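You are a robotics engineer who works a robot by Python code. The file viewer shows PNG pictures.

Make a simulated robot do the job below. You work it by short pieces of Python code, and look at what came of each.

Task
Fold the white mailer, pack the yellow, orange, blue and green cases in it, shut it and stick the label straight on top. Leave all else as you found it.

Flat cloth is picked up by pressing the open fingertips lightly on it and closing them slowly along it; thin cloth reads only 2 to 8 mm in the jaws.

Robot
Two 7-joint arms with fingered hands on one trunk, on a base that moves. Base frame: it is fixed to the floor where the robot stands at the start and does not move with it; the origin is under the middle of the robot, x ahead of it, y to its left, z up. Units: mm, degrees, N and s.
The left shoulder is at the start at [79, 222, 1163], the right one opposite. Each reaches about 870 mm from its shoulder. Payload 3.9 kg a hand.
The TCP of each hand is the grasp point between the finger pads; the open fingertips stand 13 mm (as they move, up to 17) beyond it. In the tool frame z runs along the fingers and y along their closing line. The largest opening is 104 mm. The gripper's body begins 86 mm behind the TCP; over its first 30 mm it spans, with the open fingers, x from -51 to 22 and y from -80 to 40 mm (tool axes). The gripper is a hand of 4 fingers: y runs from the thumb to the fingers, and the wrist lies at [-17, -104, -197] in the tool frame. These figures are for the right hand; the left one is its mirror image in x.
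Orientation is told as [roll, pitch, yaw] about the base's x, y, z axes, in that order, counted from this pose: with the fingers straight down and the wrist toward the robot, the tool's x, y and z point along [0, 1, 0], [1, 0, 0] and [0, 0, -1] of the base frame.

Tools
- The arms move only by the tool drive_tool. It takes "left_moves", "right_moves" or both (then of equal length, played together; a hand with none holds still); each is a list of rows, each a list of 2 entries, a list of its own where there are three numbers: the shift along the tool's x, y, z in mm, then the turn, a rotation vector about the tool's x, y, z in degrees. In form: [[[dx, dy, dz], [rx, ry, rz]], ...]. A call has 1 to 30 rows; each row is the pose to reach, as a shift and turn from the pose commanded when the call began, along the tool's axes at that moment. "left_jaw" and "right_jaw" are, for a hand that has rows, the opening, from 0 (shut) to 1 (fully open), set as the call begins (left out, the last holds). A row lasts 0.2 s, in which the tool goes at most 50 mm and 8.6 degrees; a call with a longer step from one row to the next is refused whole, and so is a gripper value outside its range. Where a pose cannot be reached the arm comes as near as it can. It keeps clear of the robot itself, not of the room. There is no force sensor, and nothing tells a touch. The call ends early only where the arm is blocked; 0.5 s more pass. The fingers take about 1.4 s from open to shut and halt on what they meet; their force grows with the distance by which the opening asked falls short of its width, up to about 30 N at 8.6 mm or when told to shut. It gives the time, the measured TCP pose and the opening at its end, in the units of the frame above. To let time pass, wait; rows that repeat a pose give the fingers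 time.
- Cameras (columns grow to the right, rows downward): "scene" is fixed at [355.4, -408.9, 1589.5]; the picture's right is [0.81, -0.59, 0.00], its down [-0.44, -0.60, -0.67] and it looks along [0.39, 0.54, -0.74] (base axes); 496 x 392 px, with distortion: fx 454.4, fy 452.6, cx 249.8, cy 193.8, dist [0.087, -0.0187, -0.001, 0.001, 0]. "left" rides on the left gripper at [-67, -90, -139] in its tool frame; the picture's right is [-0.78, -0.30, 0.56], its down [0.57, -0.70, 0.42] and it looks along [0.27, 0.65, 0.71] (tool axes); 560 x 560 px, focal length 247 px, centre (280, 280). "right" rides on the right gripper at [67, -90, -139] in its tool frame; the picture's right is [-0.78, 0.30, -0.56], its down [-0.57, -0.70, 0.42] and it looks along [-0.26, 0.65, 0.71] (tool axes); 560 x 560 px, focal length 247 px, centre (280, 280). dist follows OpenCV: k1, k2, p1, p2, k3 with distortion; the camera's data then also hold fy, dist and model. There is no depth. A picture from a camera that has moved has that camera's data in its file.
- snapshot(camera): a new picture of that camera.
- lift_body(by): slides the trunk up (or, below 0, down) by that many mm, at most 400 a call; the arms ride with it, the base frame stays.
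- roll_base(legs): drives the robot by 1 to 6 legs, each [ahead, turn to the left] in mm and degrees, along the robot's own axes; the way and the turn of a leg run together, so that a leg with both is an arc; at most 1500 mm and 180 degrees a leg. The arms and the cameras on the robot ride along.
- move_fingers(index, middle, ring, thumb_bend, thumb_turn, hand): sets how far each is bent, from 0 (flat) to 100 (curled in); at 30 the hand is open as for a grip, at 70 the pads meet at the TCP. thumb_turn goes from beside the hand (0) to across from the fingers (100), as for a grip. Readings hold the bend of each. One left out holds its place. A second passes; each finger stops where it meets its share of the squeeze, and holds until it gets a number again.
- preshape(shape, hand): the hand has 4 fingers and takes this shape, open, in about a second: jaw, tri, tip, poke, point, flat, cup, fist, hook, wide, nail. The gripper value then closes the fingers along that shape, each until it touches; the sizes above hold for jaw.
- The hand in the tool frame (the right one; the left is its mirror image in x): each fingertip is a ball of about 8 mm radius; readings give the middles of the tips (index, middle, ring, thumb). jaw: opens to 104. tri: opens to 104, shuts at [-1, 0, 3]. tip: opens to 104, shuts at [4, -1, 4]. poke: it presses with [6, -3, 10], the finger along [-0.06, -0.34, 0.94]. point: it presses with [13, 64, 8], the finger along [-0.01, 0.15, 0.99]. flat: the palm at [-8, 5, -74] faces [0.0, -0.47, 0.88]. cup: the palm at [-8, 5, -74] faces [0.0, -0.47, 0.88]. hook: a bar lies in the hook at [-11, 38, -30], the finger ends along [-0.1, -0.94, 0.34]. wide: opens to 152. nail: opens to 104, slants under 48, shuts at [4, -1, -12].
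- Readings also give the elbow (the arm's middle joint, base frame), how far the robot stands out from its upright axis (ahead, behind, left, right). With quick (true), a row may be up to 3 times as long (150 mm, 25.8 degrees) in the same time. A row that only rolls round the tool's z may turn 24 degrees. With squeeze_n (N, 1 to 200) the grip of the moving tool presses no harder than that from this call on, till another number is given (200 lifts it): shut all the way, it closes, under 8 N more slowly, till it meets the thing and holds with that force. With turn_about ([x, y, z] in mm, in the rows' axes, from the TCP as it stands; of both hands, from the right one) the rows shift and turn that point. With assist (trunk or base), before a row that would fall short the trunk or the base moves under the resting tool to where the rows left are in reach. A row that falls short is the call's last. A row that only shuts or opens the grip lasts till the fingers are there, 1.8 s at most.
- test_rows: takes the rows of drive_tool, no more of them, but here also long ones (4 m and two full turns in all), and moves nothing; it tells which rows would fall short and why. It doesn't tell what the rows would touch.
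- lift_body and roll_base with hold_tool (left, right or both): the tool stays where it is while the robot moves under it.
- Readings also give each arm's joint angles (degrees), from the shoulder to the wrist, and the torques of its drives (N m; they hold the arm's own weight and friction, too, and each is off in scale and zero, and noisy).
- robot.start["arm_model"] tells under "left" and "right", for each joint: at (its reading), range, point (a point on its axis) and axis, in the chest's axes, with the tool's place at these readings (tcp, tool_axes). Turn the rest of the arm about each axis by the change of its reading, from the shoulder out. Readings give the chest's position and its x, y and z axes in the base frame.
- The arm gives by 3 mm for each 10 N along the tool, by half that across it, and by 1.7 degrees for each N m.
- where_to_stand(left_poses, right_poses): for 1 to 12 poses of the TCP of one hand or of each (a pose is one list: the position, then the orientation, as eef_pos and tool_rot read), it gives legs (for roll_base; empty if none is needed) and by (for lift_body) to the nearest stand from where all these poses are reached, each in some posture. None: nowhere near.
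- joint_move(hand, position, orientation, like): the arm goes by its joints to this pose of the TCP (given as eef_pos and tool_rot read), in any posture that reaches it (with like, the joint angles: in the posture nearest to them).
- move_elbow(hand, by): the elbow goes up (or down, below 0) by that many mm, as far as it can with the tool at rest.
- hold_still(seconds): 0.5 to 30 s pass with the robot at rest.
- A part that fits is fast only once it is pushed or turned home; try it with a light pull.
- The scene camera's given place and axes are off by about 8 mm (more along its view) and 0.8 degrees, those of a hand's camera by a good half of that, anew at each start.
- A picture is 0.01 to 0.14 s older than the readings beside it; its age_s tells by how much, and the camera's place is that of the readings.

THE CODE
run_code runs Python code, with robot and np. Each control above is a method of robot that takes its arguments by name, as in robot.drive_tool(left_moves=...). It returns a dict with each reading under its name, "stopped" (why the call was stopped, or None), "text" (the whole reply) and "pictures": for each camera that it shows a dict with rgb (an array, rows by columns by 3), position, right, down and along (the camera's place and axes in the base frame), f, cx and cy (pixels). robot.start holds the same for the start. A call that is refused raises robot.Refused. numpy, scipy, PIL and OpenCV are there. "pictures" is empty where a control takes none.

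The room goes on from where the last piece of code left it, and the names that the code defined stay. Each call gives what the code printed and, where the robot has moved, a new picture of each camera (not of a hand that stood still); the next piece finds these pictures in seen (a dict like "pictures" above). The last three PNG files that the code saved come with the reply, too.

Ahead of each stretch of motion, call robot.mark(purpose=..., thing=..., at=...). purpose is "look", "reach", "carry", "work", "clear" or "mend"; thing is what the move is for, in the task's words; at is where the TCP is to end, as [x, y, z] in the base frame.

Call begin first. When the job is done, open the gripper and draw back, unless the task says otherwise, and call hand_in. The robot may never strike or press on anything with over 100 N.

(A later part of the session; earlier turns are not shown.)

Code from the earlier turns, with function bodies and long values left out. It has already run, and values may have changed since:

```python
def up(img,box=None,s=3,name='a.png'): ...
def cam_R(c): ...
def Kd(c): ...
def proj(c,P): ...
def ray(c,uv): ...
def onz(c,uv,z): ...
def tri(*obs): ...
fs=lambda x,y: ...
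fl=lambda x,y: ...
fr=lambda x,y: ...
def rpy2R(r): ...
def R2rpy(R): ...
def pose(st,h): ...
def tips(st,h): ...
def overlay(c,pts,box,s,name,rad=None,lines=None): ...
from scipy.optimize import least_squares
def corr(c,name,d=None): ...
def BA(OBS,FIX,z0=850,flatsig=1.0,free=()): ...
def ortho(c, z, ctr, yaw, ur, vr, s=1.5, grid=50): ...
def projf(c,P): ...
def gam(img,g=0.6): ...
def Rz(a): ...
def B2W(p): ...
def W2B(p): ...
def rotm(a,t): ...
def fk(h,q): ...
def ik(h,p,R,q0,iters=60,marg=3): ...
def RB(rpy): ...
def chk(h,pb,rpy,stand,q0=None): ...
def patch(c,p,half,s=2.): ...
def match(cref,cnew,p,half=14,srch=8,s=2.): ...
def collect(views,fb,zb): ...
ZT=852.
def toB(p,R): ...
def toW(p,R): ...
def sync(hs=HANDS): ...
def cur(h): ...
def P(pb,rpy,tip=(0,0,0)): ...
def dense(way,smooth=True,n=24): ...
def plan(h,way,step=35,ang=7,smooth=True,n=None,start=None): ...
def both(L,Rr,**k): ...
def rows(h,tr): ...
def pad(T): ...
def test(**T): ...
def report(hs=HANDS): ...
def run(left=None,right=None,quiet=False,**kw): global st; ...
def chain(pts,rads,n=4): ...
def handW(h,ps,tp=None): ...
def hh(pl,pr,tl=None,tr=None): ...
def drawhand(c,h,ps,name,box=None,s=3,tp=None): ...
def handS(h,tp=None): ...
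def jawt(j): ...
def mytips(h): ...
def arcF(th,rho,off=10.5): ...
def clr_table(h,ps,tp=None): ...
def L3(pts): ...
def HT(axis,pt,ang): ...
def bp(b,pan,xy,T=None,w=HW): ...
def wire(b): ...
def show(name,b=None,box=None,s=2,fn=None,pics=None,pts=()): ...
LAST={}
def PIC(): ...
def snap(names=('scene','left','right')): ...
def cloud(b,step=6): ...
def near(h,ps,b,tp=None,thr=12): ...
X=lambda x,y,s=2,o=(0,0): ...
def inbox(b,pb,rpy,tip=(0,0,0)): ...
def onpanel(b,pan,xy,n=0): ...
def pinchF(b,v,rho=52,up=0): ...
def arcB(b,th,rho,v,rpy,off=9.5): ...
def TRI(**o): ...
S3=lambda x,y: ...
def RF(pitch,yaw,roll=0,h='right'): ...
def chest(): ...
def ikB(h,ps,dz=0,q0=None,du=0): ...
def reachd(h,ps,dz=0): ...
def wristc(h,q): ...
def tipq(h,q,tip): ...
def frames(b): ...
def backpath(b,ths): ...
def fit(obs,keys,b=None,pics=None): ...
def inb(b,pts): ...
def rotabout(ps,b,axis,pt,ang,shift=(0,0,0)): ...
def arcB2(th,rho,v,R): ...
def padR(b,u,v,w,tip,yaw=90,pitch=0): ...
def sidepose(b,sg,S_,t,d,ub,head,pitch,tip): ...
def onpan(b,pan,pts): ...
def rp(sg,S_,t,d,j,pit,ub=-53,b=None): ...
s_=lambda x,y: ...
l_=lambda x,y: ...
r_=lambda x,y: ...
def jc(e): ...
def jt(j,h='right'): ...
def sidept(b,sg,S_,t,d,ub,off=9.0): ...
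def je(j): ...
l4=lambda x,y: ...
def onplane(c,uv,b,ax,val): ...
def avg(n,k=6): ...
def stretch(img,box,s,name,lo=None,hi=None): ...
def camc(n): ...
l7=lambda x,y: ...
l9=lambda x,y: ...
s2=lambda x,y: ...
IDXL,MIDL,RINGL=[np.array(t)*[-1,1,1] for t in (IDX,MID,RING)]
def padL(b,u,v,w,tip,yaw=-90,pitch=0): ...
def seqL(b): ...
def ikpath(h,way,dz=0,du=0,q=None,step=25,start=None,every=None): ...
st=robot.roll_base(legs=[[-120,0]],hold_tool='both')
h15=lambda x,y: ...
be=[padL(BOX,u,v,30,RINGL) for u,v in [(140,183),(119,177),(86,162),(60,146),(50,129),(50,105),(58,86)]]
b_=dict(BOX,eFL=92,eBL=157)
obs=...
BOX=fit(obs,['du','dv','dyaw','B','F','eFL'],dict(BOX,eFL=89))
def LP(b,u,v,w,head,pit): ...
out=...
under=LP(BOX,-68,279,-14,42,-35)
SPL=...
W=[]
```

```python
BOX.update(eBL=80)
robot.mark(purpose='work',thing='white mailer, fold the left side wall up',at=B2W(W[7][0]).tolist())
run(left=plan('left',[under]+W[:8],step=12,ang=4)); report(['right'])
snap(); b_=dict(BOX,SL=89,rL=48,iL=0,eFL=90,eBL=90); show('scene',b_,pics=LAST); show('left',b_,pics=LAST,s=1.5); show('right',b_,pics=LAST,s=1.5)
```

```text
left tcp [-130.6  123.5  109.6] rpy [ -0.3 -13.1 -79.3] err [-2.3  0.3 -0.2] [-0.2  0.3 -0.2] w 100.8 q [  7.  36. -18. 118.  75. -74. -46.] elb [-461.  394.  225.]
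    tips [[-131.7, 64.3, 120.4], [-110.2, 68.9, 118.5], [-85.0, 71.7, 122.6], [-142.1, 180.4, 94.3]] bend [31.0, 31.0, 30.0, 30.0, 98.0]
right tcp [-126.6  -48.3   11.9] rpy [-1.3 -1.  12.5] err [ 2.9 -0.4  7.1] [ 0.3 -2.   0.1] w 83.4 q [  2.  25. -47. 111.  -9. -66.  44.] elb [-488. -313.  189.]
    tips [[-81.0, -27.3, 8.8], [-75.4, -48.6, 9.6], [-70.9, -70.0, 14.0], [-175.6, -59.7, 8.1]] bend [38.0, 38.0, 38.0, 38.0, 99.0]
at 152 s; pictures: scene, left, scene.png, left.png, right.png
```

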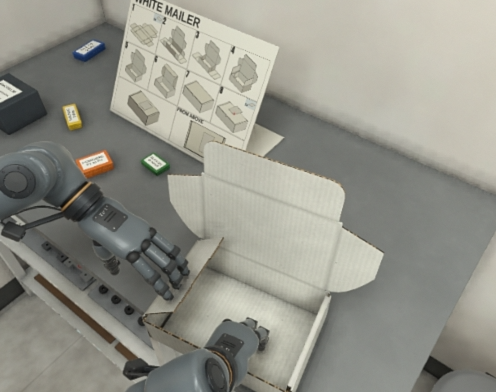

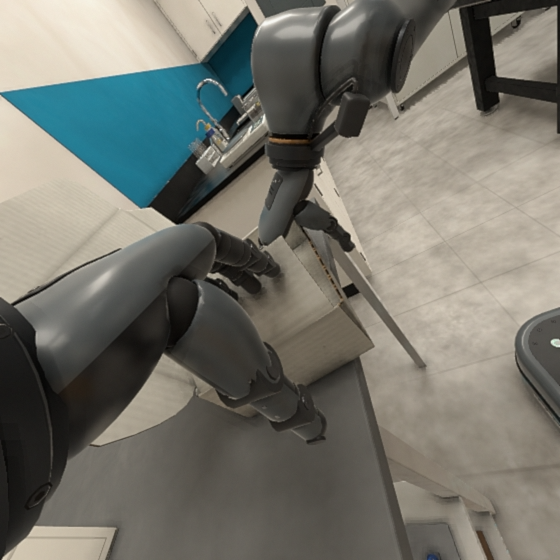

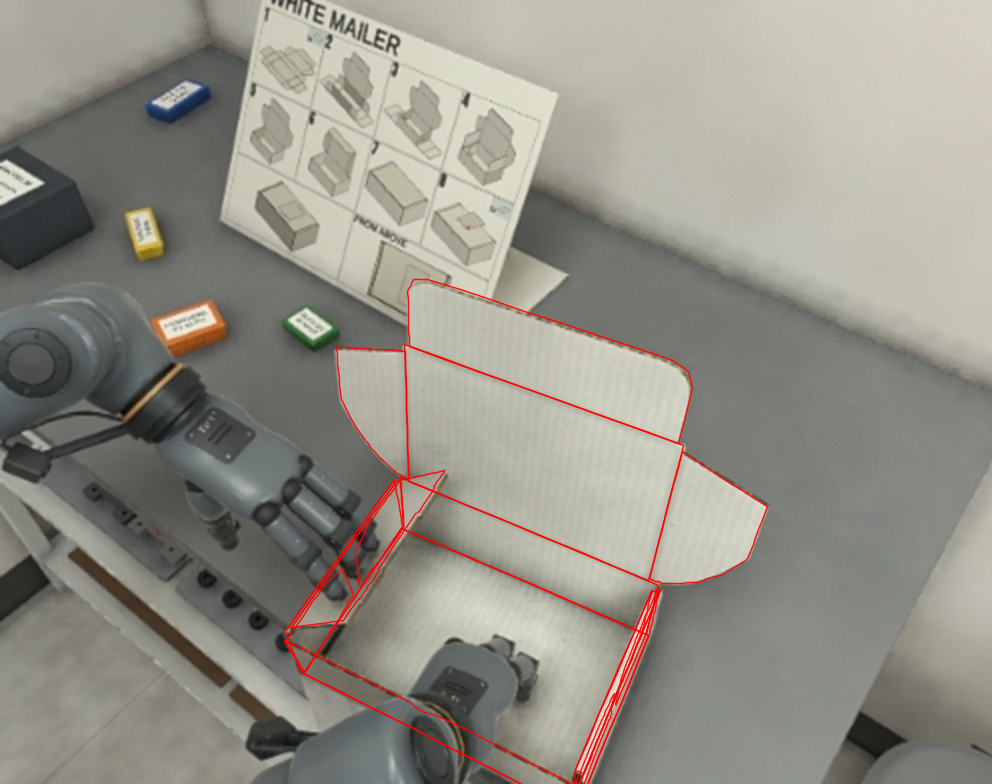

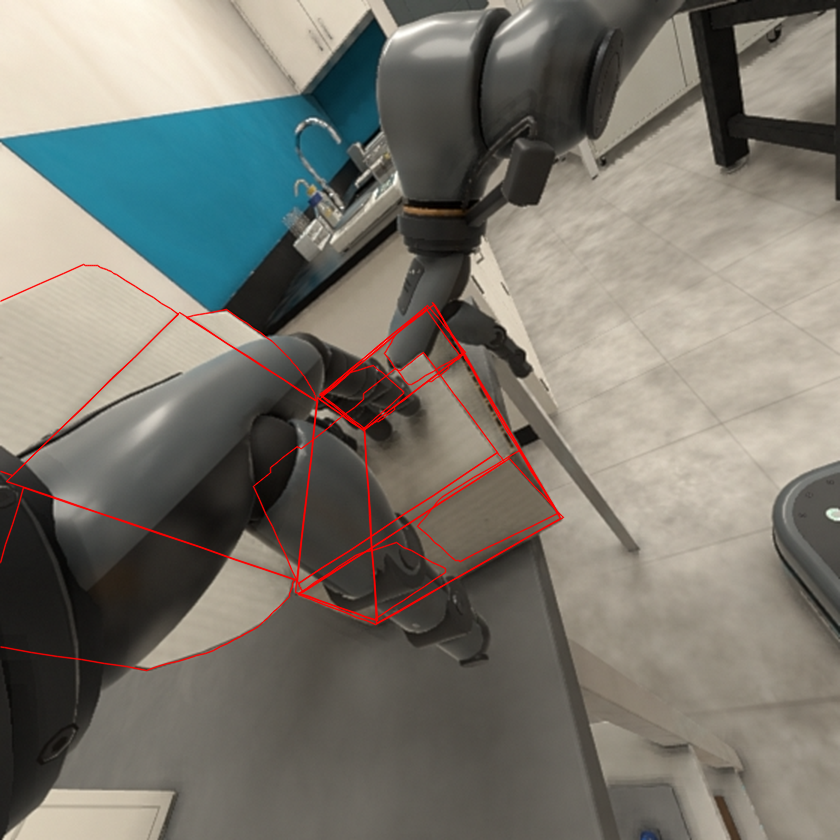

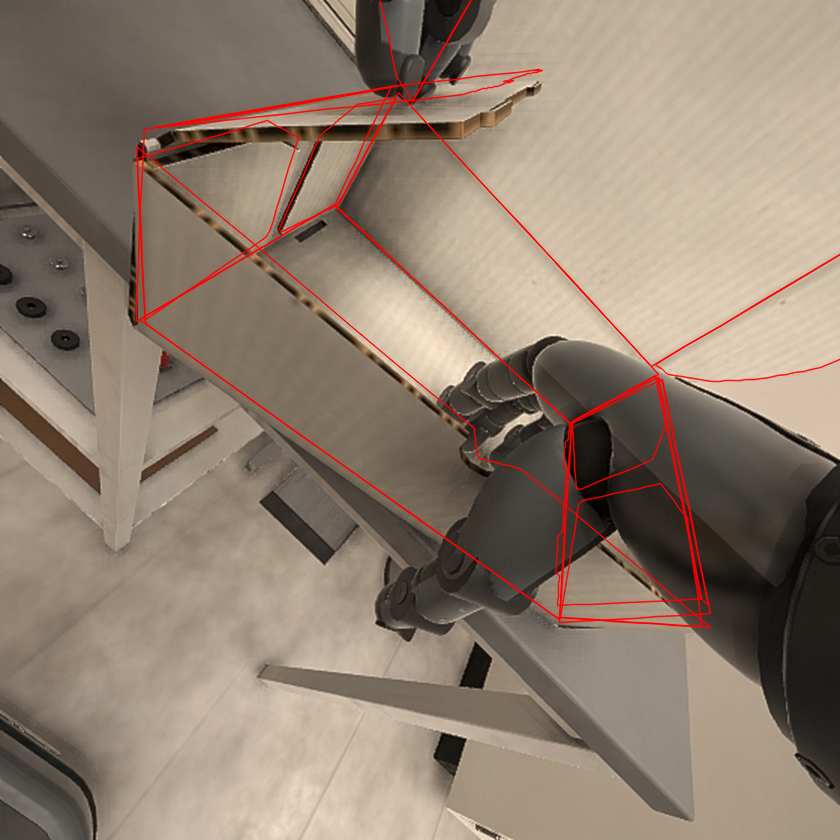

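```python
BOX.update(SL=89,rL=51,iL=0,eFL=90,eBL=90)
print(onpan(BOX,'iL',W2B(tips(st,'left'))).round(1))
a1=[rp(1,88.5,60,49,1,-11),rp(1,88,70,48,1,-9),rp(1,87.5,80,47,1,-7),rp(1,87,88,46,1,-5)]
a2=[rp(1,87,93,45,.86,-5),rp(1,87,98,45,.72,-5),rp(1,87,104,44,.6,-4),rp(1,87,113,44,.58,-3),rp(1,87,123,45,.58,-2),rp(1,87,133,47,.58,0)]
a3=[rp(1,88,141,51,.45,1),rp(1,88,148,55,.42,3),rp(1,88,153,58,.42,4)]
for nm,a,j in (('a2',a2[-1],.58),('a3',a3[0],.42),('a3',a3[-1],.42)): print(nm,inb(BOX,a[0]).round(),inb(BOX,jt(j,'left')@a[1].T+a[0]).round().tolist(),hh(a,cur('right'),jt(j),mytips('right')))
robot.mark(purpose='work',thing='left inner wall of the white mailer',at=B2W(a3[-1][0]).tolist())
run(left=a1)
run(left=a2,left_jaw=.58)
snap(); b_=dict(BOX,SL=88,rL=95,iL=30); show('scene',b_,pics=LAST); show('left',b_,pics=LAST,s=1.5); show('right',b_,box=(0,0,300,300),pics=LAST,s=3)
```

```text
[[-55.4 256.3 -10. ]
 [-33.4 254.7  -8.9]
 [ -8.1 258.8 -10.8]
 [-43.8 150.7 -64.6]]
a2 [[-43. 119.  57.]] [[-53.0, 81.0, 53.0], [-32.0, 81.0, 53.0], [-10.0, 81.0, 57.0], [-43.0, 158.0, 55.0]] (np.float64(56.7), 'idx', 'idx')
a3 [[-44. 112.  48.]] [[-53.0, 83.0, 44.0], [-33.0, 83.0, 44.0], [-12.0, 83.0, 48.0], [-44.0, 143.0, 47.0]] (np.float64(52.8), 'idx', 'idx')
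a3 [[-44. 115.  36.]] [[-53.0, 86.0, 30.0], [-33.0, 85.0, 30.0], [-12.0, 85.0, 34.0], [-44.0, 145.0, 36.0]] (np.float64(54.6), 'mid', 'idx')
left tcp [-128.2  110.8   88.3] rpy [  0.2  -5.3 -79.2] err [-2.  -1.4  0.5] [-0.3 -0.3 -0. ] w 101.4 q [ 11.  35. -25. 116.  65. -74. -41.] elb [-444.  389.  226.]
    tips [[-129.0, 50.7, 91.0], [-105.6, 51.2, 91.8], [-82.3, 58.0, 93.4], [-140.0, 169.2, 81.1]] bend [31.0, 28.0, 30.0, 30.0, 98.0]
left tcp [-125.9   93.6   57.8] rpy [ -0.2  -0.3 -79.5] err [-1.  -0.3  0.9] [-0.3  0.1 -0.3] w 60.4 q [ 14.  33. -32. 112.  59. -74. -38.] elb [-432.  375.  222.]
    tips [[-129.0, 52.3, 53.9], [-108.1, 56.9, 55.3], [-86.4, 62.9, 58.5], [-133.0, 131.6, 54.3]] bend [45.0, 46.0, 46.0, 49.0, 100.0]
at 155 s; pictures: scene, left, scene.png, left.png, right.png
```

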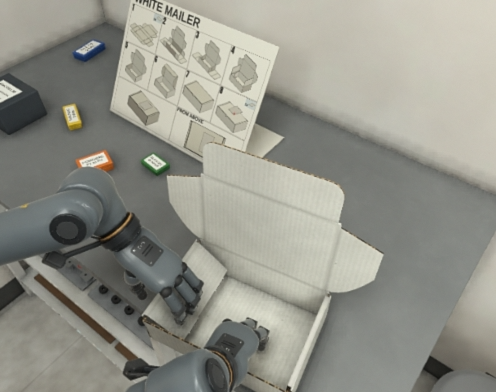

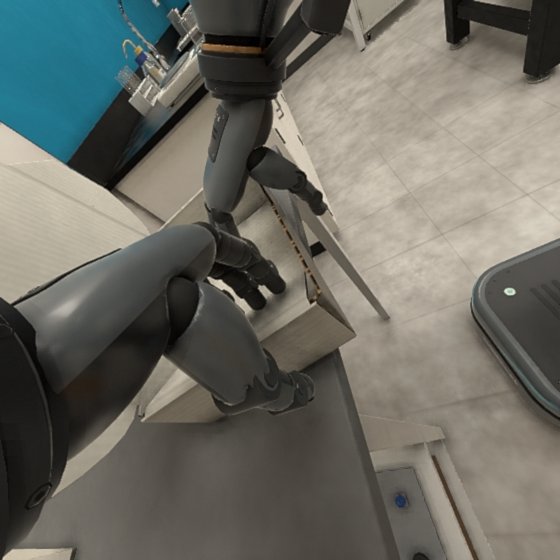

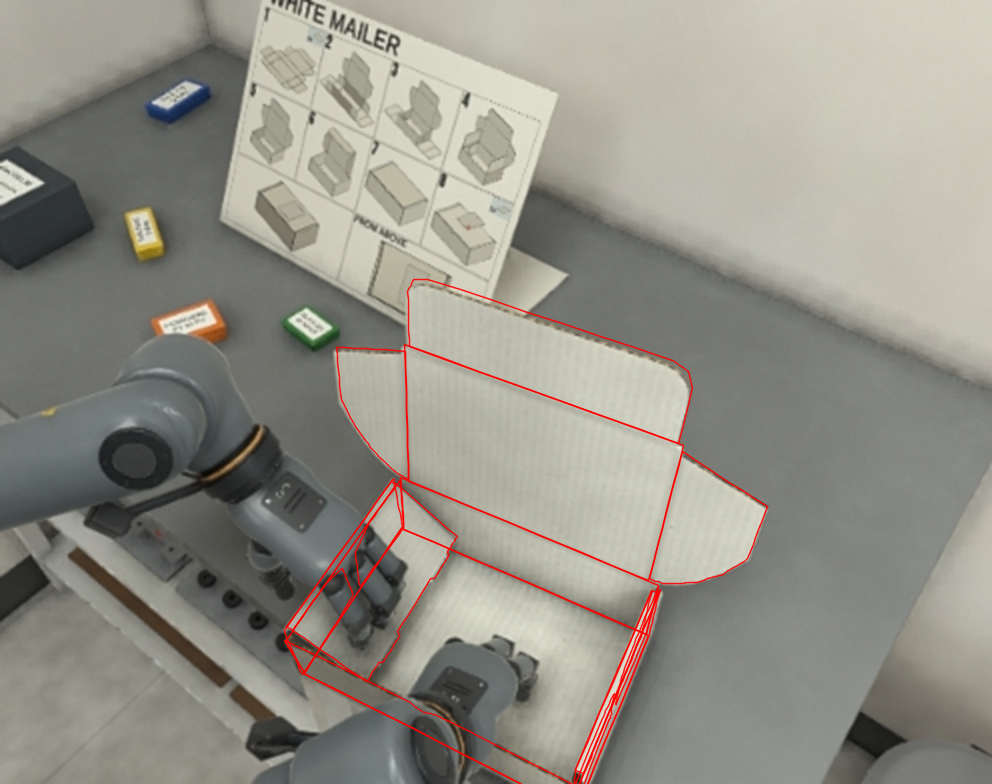

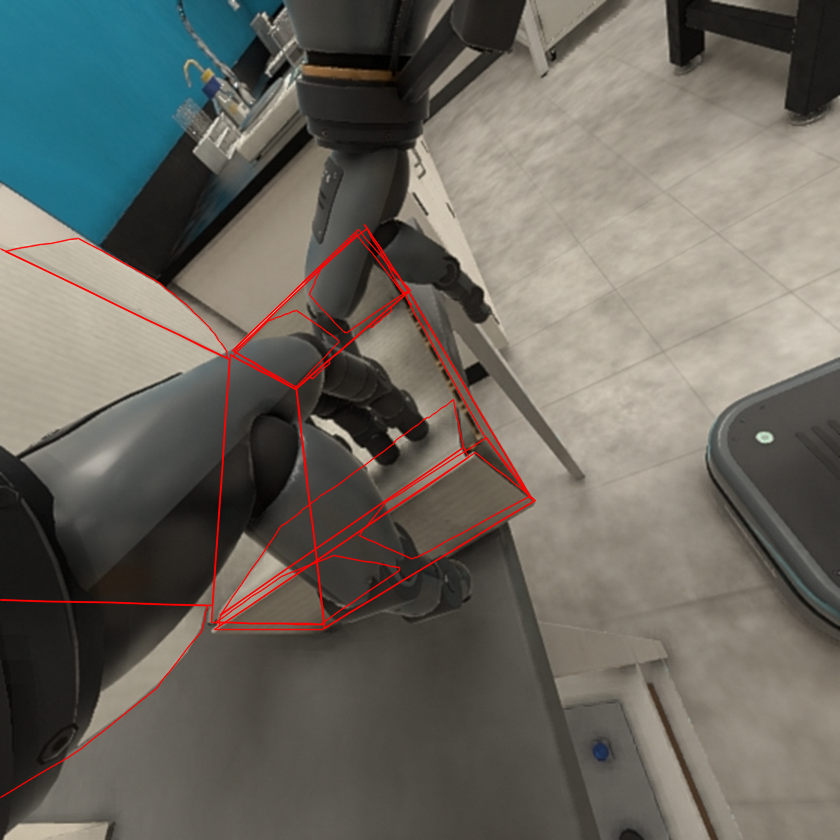

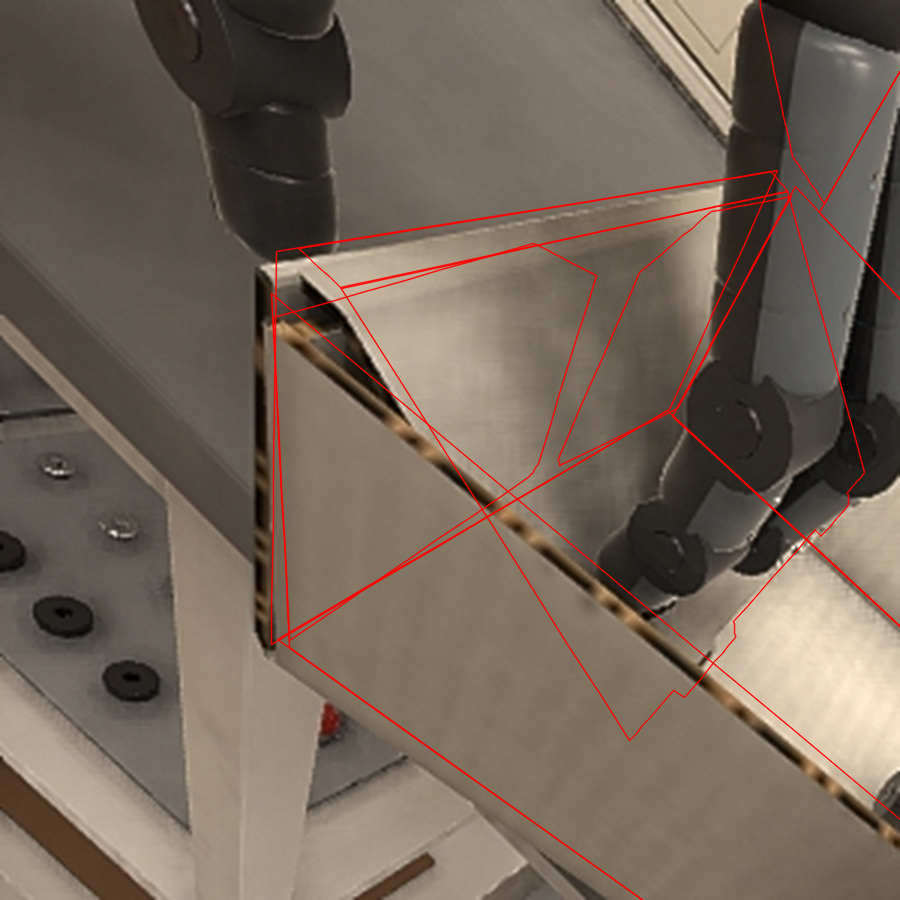

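```python
LB=lambda v,w,pit,u=-44:inbox(BOX,(u,v,w),(0,pit,-90))
a3=[LB(113,49,1),LB(112,39,2),LB(113,29,3),LB(114,22,4)]
a4=[LB(116,22,2),LB(118,22.5,-1),LB(120,23,-4),LB(121,23,-6),LB(122,23,-7),LB(123,23,-8)]
robot.mark(purpose='work',thing='left inner wall of the white mailer',at=B2W(a4[-1][0]).tolist())
run(left=a3,left_jaw=.42); print(inb(BOX,W2B(tips(st,'left'))).round(1).tolist())
run(left=a4,left_jaw=0); print(inb(BOX,W2B(tips(st,'left'))).round(1).tolist(),st['left_joint torques'])
snap(); b_=dict(BOX,SL=90,rL=90,iL=90); show('scene',b_,box=(110,200,360,392),s=4,pics=LAST); show('left',b_,pics=LAST,s=1.5); show('right',b_,box=(0,0,300,300),pics=LAST,s=3)
```

```text
left tcp [-126.9   88.8   22.7] rpy [ -0.2   3.6 -79.5] err [-2.  -0.1  0.7] [-0.4  0.1 -0.3] w 43.7 q [ 15.  31. -36. 107.  54. -72. -37.] elb [-425.  367.  219.]
    tips [[-130.3, 59.5, 17.9], [-110.2, 58.0, 16.4], [-89.7, 64.5, 21.2], [-131.2, 113.7, 21.6]] bend [53.0, 49.0, 52.0, 55.0, 100.0]
[[-54.9, 86.2, 17.9], [-35.4, 80.9, 16.4], [-14.1, 83.4, 21.2], [-45.6, 139.6, 21.6]]
left tcp [-128.7   96.8   22.3] rpy [ -0.2  -7.8 -79.4] err [-2.2 -0.9 -0.7] [ 0.2  0.2 -0.2] w 34.2 q [ 10.  32. -30. 108.  65. -66. -48.] elb [-453.  375.  215.]
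    tips [[-132.7, 64.1, 22.8], [-112.7, 67.5, 22.3], [-91.8, 72.8, 25.7], [-131.2, 112.6, 16.8]] bend [52.0, 52.0, 53.0, 63.0, 100.0]
[[-56.4, 91.1, 22.8], [-36.1, 90.8, 22.3], [-14.6, 92.1, 25.7], [-45.8, 138.5, 16.8]] [11.67, 3.4, 4.51, 5.6, -0.67, 0.37, 0.03]
at 159 s; pictures: scene, left, scene.png, left.png, right.png
```

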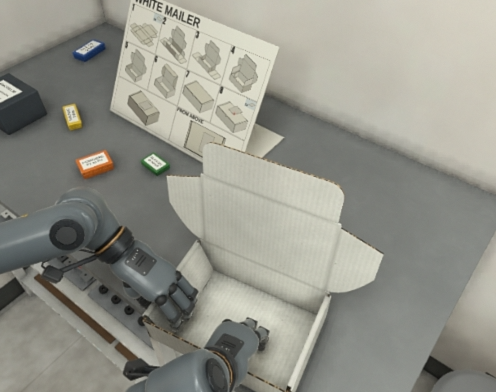

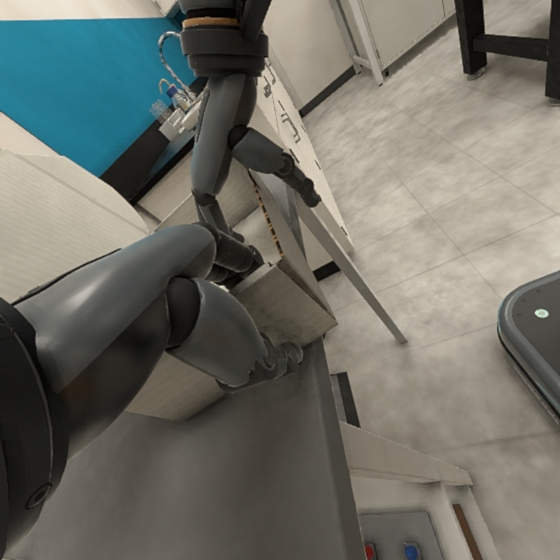

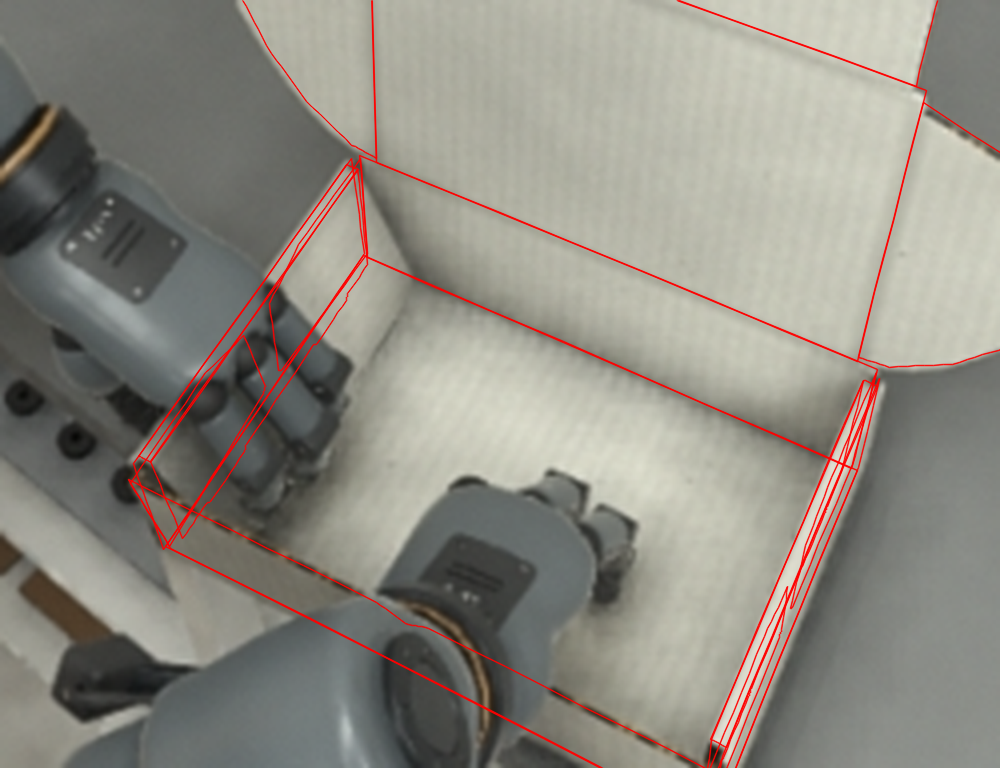

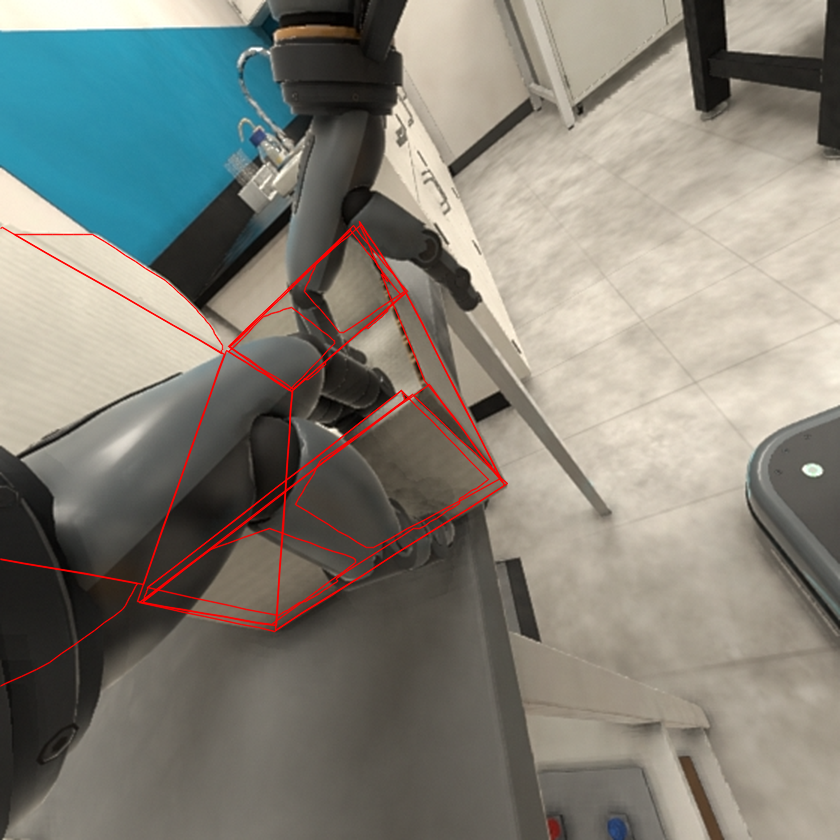

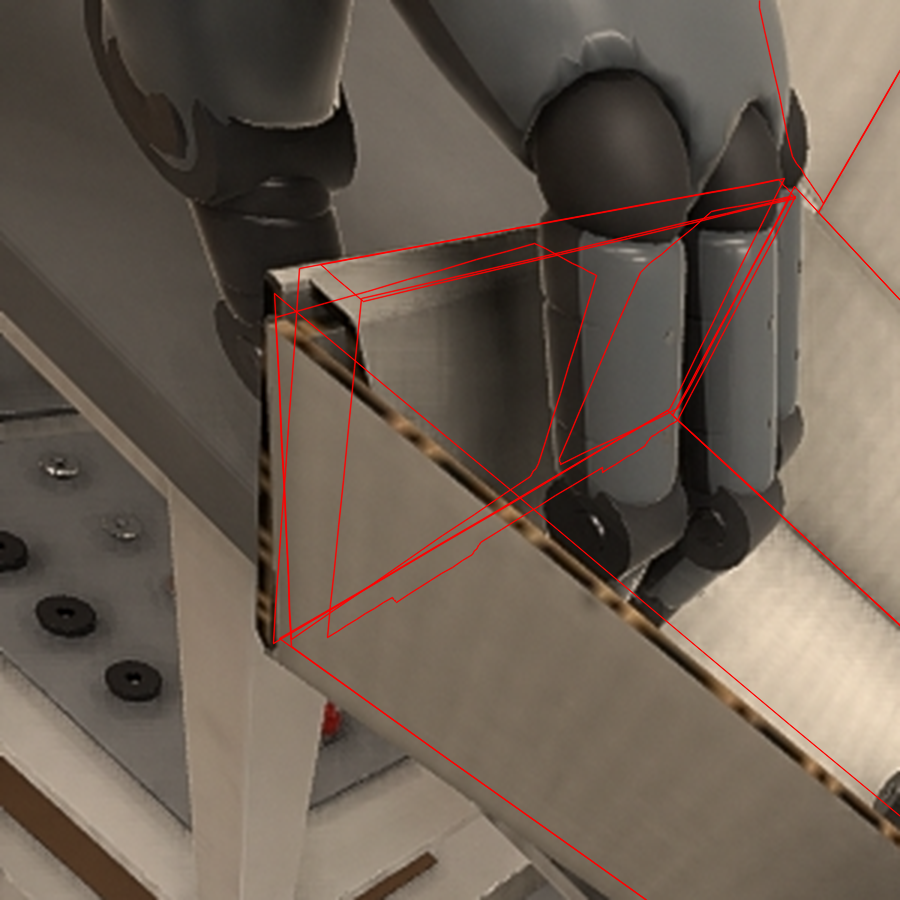

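```python
a5=[LB(119.5,22.5,-8),LB(120,22.5,-8),LB(122,22.5,-8)]
robot.mark(purpose='work',thing='left inner wall of the white mailer',at=B2W(LB(128,21,-10)[0]).tolist())
run(left=a5,left_jaw=0); print(inb(BOX,W2B(tips(st,'left'))).round(1).tolist(),st['left_joint torques'])
```

```text
left tcp [-128.   100.2   20.3] rpy [ -0.   -7.9 -79.4] err [-1.6  3.5 -2.2] [ 0.1  0.  -0.2] w 22.6 q [  9.  32. -29. 107.  66. -66. -49.] elb [-455.  377.  216.]
    tips [[-132.7, 76.3, 20.1], [-113.1, 79.4, 21.1], [-92.6, 83.9, 24.6], [-129.2, 106.3, 17.9]] bend [61.0, 60.0, 59.0, 64.0, 100.0]
[[-54.0, 103.1, 20.1], [-34.2, 102.5, 21.1], [-13.2, 103.1, 24.6], [-45.0, 131.9, 17.9]] [15.72, -1.06, 4.15, 8.04, 0.87, 2.46, 0.08]
at 160 s; pictures: scene, left
```

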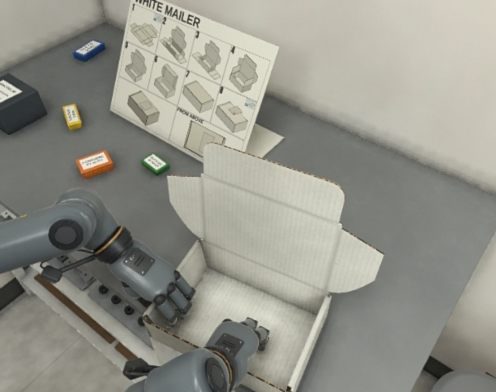

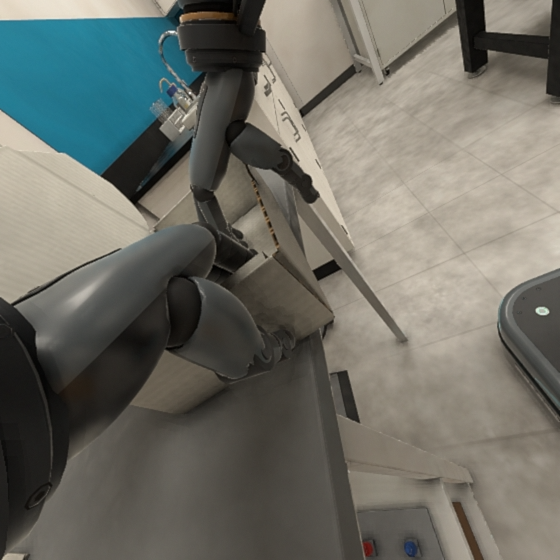

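```python
a6=[LB(126,22,-9),LB(128.5,21.5,-10),LB(130,21,-10),LB(130,21,-10)]
run(left=a6,left_jaw=0); print(inb(BOX,W2B(tips(st,'left'))).round(1).tolist(),st['left_joint torques'])
for n in ('scene','left','right'): avg(n,3)
b_=dict(BOX,SL=90,rL=90,iL=90); show('scene',b_,box=(110,200,360,392),s=4,pics=LAST); up(LAST['scene']['rgb'],(130,220,240,350),8,'a.png'); show('right',b_,box=(0,0,300,300),pics=LAST,s=3)
```

```text
left tcp [-128.4  104.3   21.5] rpy [  0.   -9.6 -79.4] err [-0.6 -0.3  0.5] [ 0.4  0.1 -0.2] w 13.9 q [  8.  33. -28. 107.  68. -65. -51.] elb [-460.  380.  215.]
    tips [[-132.4, 85.6, 21.7], [-114.4, 87.7, 23.4], [-94.2, 90.7, 26.0], [-128.0, 105.6, 21.0]] bend [63.0, 62.0, 61.0, 72.0, 100.0]
[[-52.0, 112.1, 21.7], [-33.9, 110.8, 23.4], [-13.5, 110.1, 26.0], [-44.0, 130.9, 21.0]] [16.77, -0.36, 4.65, 8.55, 0.97, 1.93, 0.16]
at 162 s; pictures: scene, left, scene.png, a.png, right.png
```

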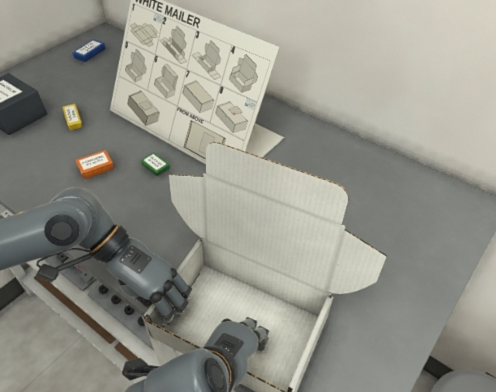

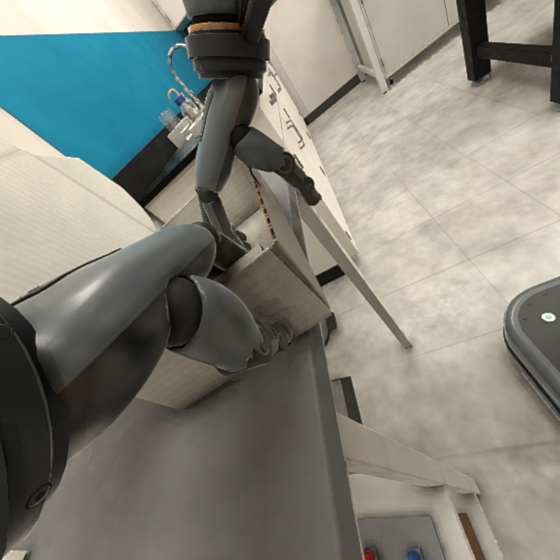

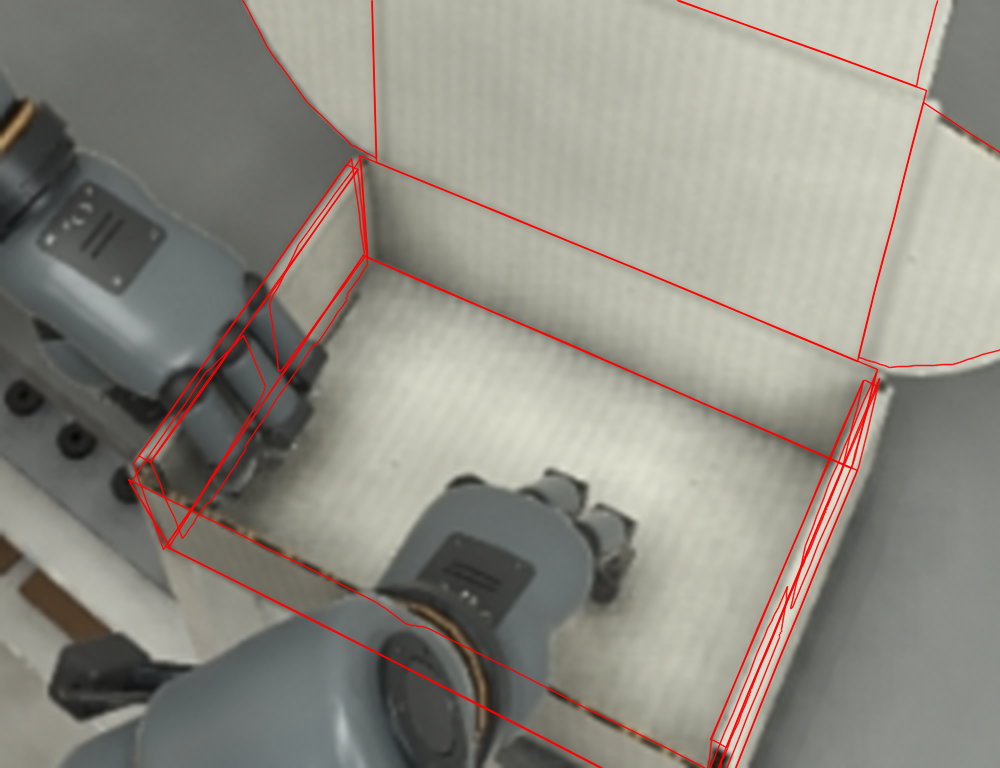

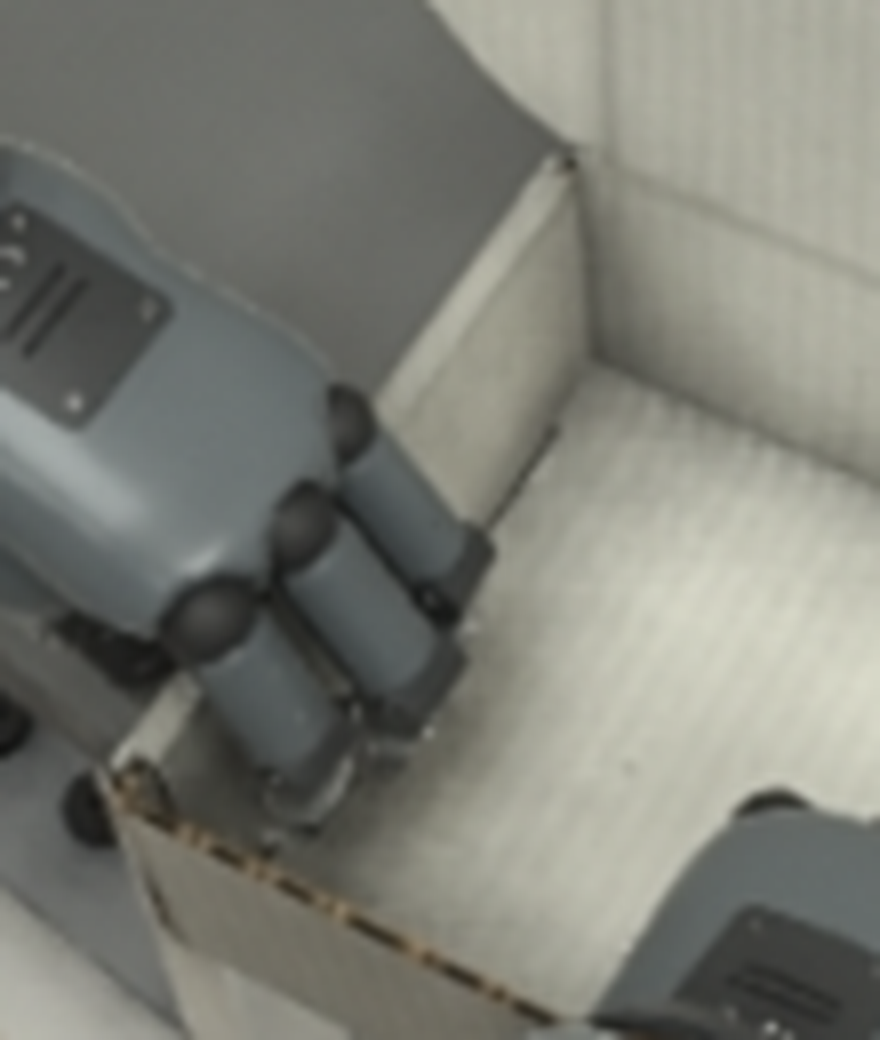

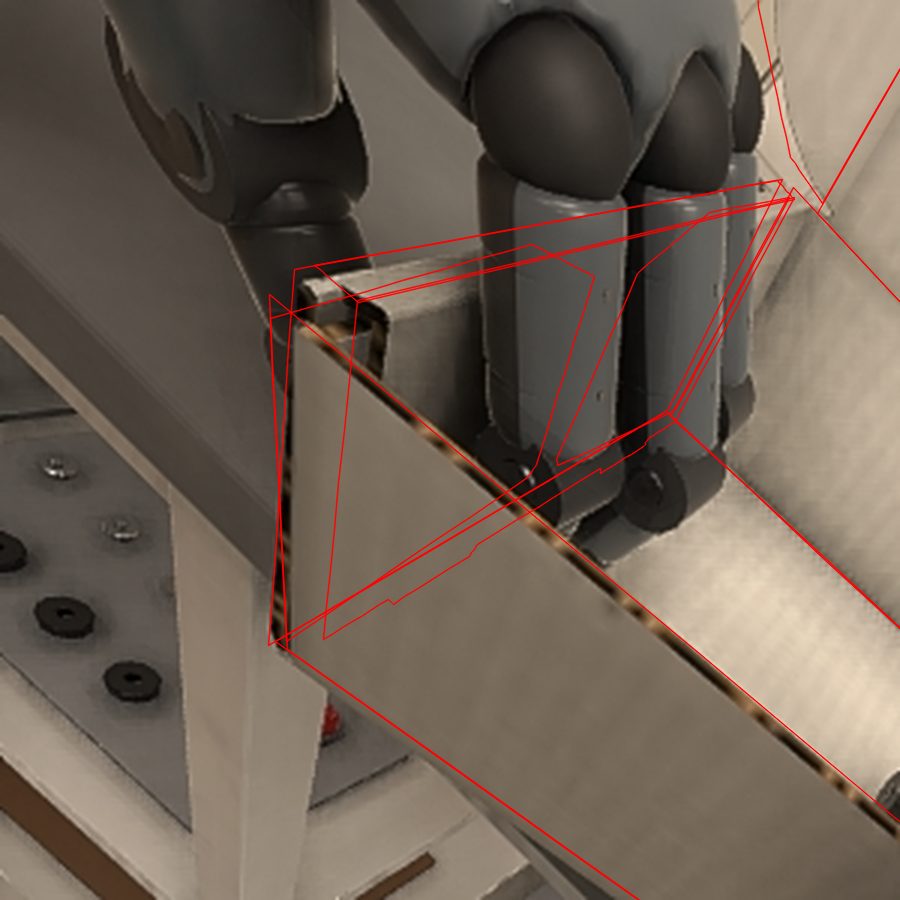

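```python
a7=[LB(129.5,19,-6),LB(128.5,17,-3),LB(128.5,17,-3)]
robot.mark(purpose='work',thing='left inner wall of the white mailer, seat the tabs',at=B2W(a7[-1][0]).tolist())
run(left=a7); print(inb(BOX,W2B(tips(st,'left'))).round(1).tolist())
BOX.update(SL=90,rL=90,iL=90)
for n in ('scene','right'): avg(n,8)
up(LAST['scene']['rgb'],(0,20,190,190),6,'a.png')
up(LAST['scene']['rgb'],(130,220,240,350),8,'b.png')
up(LAST['right']['rgb'],(60,40,280,240),4,'c.png')
```

```text
left tcp [-129.5  103.8   20.1] rpy [  0.   -3.2 -79.4] err [-2.   0.7  3.1] [-0.2 -0.  -0.2] w 13.2 q [ 11.  33. -32. 108.  62. -68. -45.] elb [-446.  378.  217.]
    tips [[-133.5, 85.1, 18.3], [-115.4, 87.1, 19.9], [-96.1, 91.4, 22.1], [-128.9, 105.9, 18.8]] bend [63.0, 63.0, 62.0, 72.0, 100.0]
[[-53.2, 111.9, 18.3], [-35.1, 110.4, 19.9], [-15.3, 111.1, 22.1], [-44.8, 131.4, 18.8]]
at 163 s; pictures: scene, left, a.png, b.png, c.png
```

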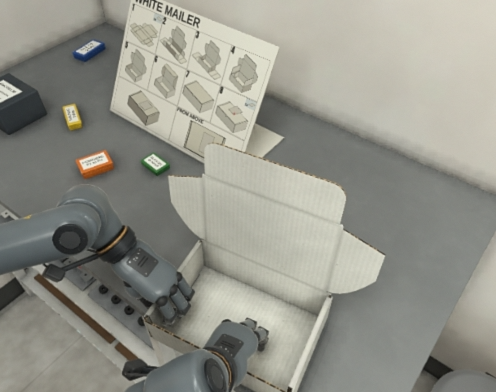

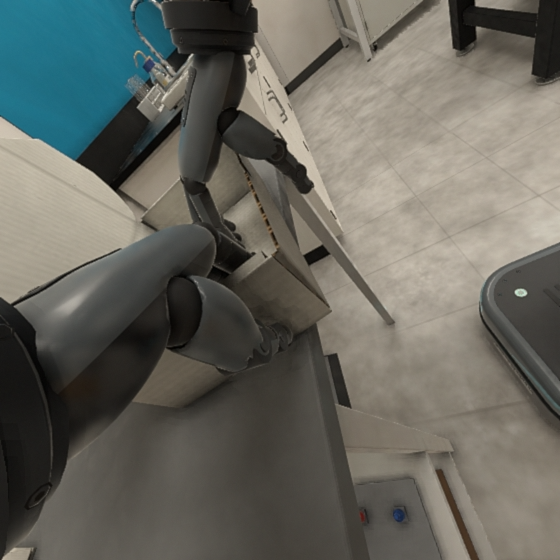

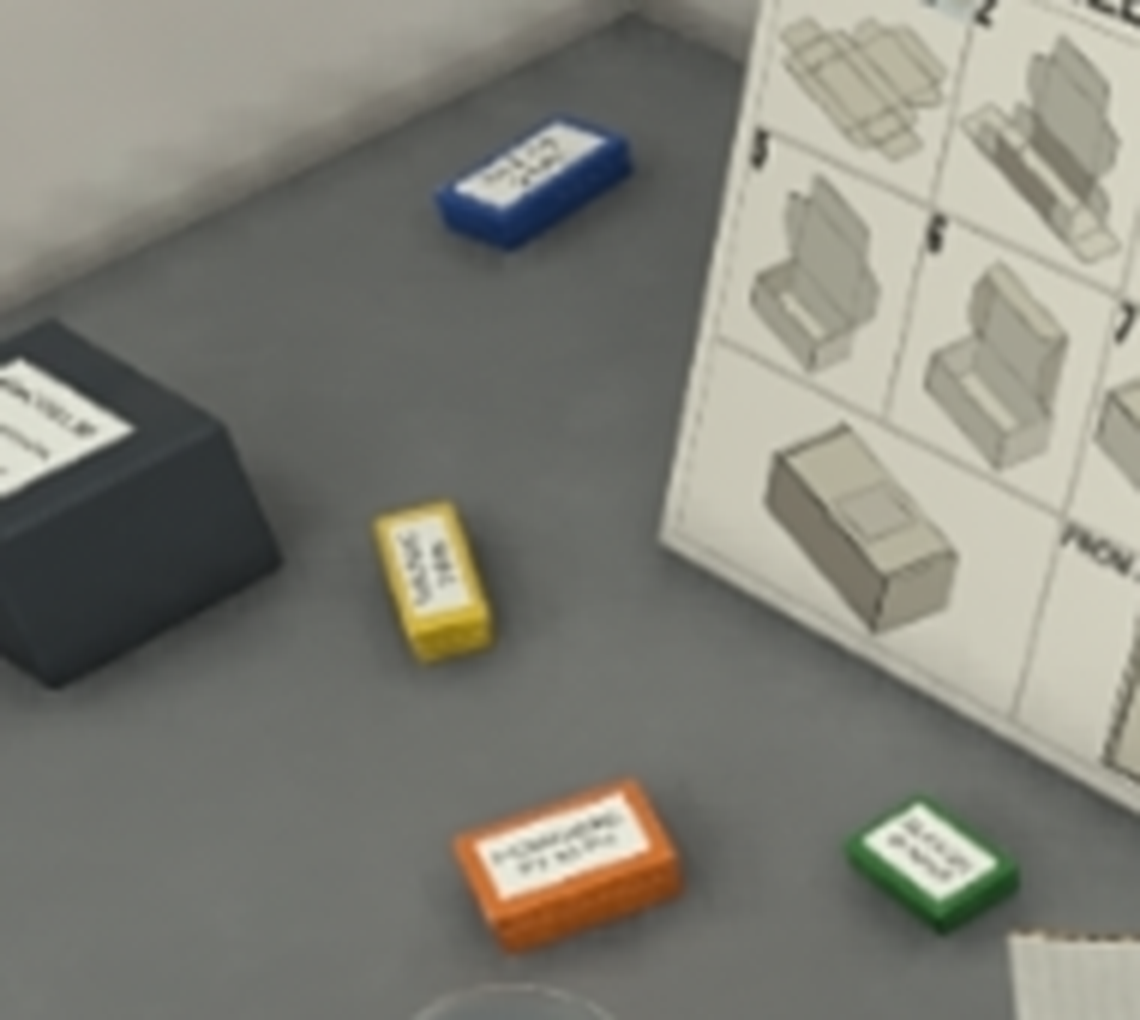

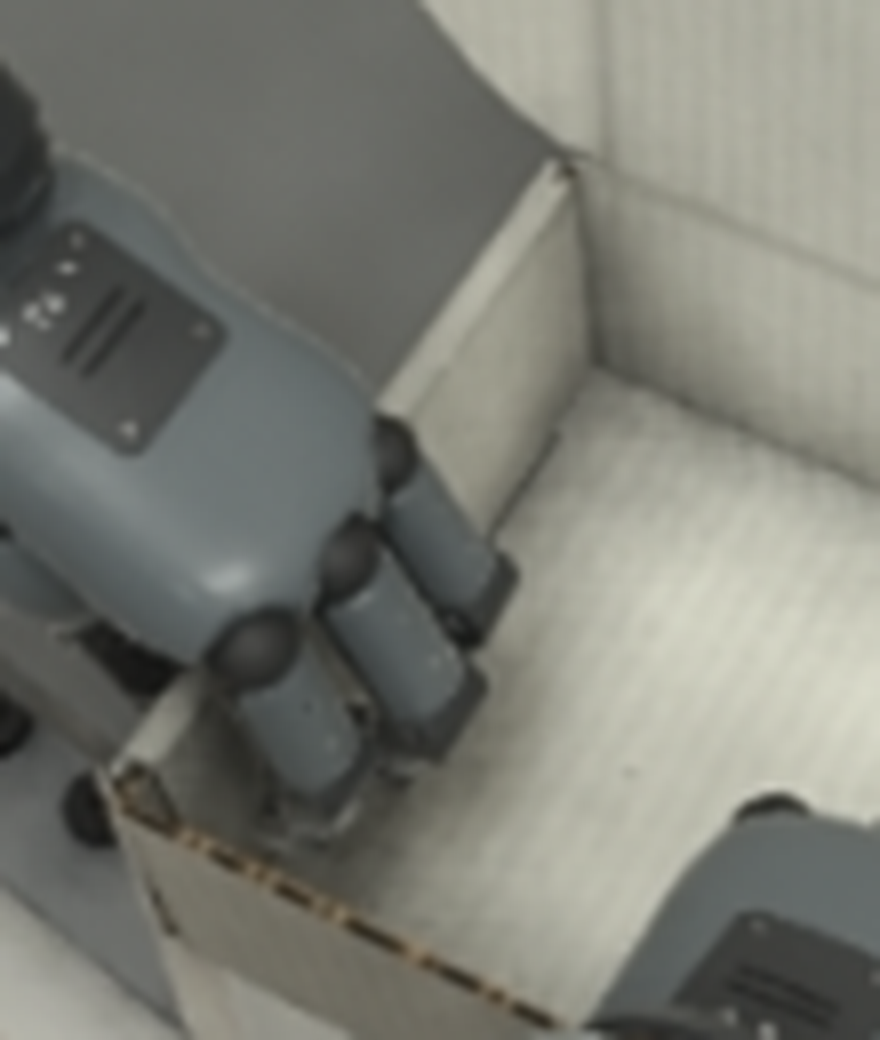

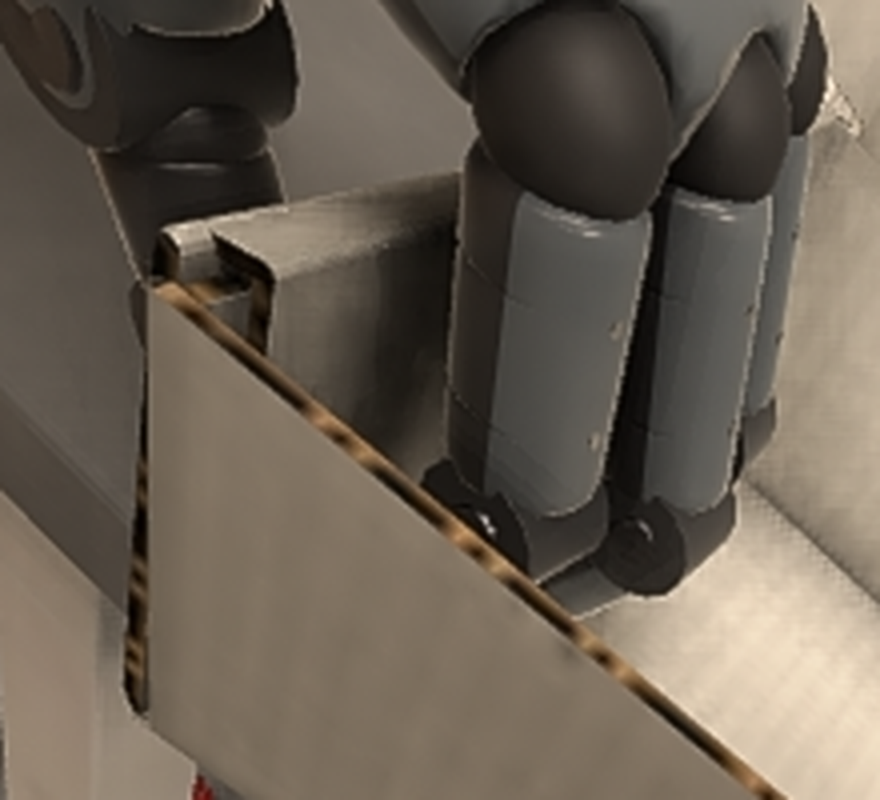

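```python
def cub(x):
    u,v,yaw,L,Wd,H=x; c,s=np.cos(np.radians(yaw)),np.sin(np.radians(yaw))
    return {(a,b,k):np.array([u+a*L/2*c-b*Wd/2*s,v+a*L/2*s+b*Wd/2*c,H*k]) for a in(-1,1) for b in(-1,1) for k in(0,1)}
def fitcub(obs,x0,pics=None):
    pics=pics or LAST; C={n:corr(pics[n],n) for n in {o[0] for o in obs}}
    def res(x,assign):
        V=cub(x); return np.concatenate([projf(C[n],B2W(V[a])[None])[0]-np.array(uv) for (n,k,uv),a in zip(obs,assign)])
    x=np.array(x0,float)
    for it in range(3):
        V=cub(x); assign=[min([a for a in V if a[2]==k],key=lambda a:np.linalg.norm(projf(C[n],B2W(V[a])[None])[0]-np.array(uv))) for n,k,uv in obs]
        s=least_squares(res,x,args=(assign,),loss='soft_l1'); x=s.x
    print(x.round(1),np.linalg.norm(s.fun.reshape(-1,2),axis=1).round(1)); return x
s6=lambda x,y:X(x,y,6,(0,20))
SO={'blue':[(1,436,198),(1,565,116),(1,630,138),(1,503,222),(0,443,226),(0,510,252),(0,635,171)],
'yellow':[(1,374,517),(1,455,501),(1,490,612),(1,411,630),(0,420,662),(0,494,646)],
'orange':[(1,454,838),(1,632,779),(1,679,852),(1,500,915),(0,510,953),(0,685,892)],
'green':[(1,844,844),(1,920,795),(1,1019,865),(1,941,912),(0,848,864),(0,945,935),(0,1020,886)]}
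X0={'blue':(375,900,5,100,50,22),'yellow':(135,670,60,85,35,22),'orange':(55,490,-10,80,50,22),'green':(145,390,90,60,42,15)}
SCOBS={k:[('scene',t,s6(x,y)) for t,x,y in v] for k,v in SO.items()}
SC0=dict(LAST['scene'])
CASE={}
for k in SO: print(k,end=' '); CASE[k]=fitcub(SCOBS[k],X0[k])
cs=corr(LAST['scene'],'scene')
for nm,uv in (('block right bottom',s6(284,567)),('block front bottom',s6(55,689)),('card bottom left',s6(660,541)),('card bottom',s6(1140,815))): print(nm,W2B(onz(cs,uv,ZT)).round())
for z in (70,80,90,100): print(z,[W2B(onz(cs,s6(*p),ZT+z)).round().tolist() for p in ((224,420),(52,317),(22,358),(137,429),(0,497))])
```

```text
blue [367.6 886.3   7.1  89.6  42.5  15.9] [0.2 0.2 0.3 0.3 0.3 0.1 0.5]
yellow [134.1 671.7  60.6  82.6  31.3  16.4] [0.4 0.4 0.4 0.5 0.1 0.9]
orange [ 52.8 490.3 -22.   67.4  49.   19.6] [0.4 0.2 0.6 0.6 0.3 0.5]
green [137.8 386.1  84.6  57.6  37.2  11.2] [0.2 0.  0.4 0.4 0.2 0.1 0.2]
block right bottom [106. 739.   0.]
block front bottom [  1. 743.   0.]
card bottom left [215. 629.   0.]
card bottom [211. 346.   0.]
70 [[109.0, 744.0, 70.0], [111.0, 861.0, 70.0], [86.0, 844.0, 70.0], [84.0, 766.0, 70.0], [25.0, 767.0, 70.0]]
80 [[103.0, 729.0, 80.0], [104.0, 845.0, 80.0], [79.0, 828.0, 80.0], [78.0, 750.0, 80.0], [19.0, 752.0, 80.0]]
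90 [[96.0, 714.0, 90.0], [98.0, 828.0, 90.0], [73.0, 811.0, 90.0], [72.0, 735.0, 90.0], [14.0, 737.0, 90.0]]
100 [[89.0, 700.0, 100.0], [91.0, 811.0, 100.0], [67.0, 795.0, 100.0], [65.0, 720.0, 100.0], [8.0, 721.0, 100.0]]
at 163 s; pictures: none, as the robot has not moved
```

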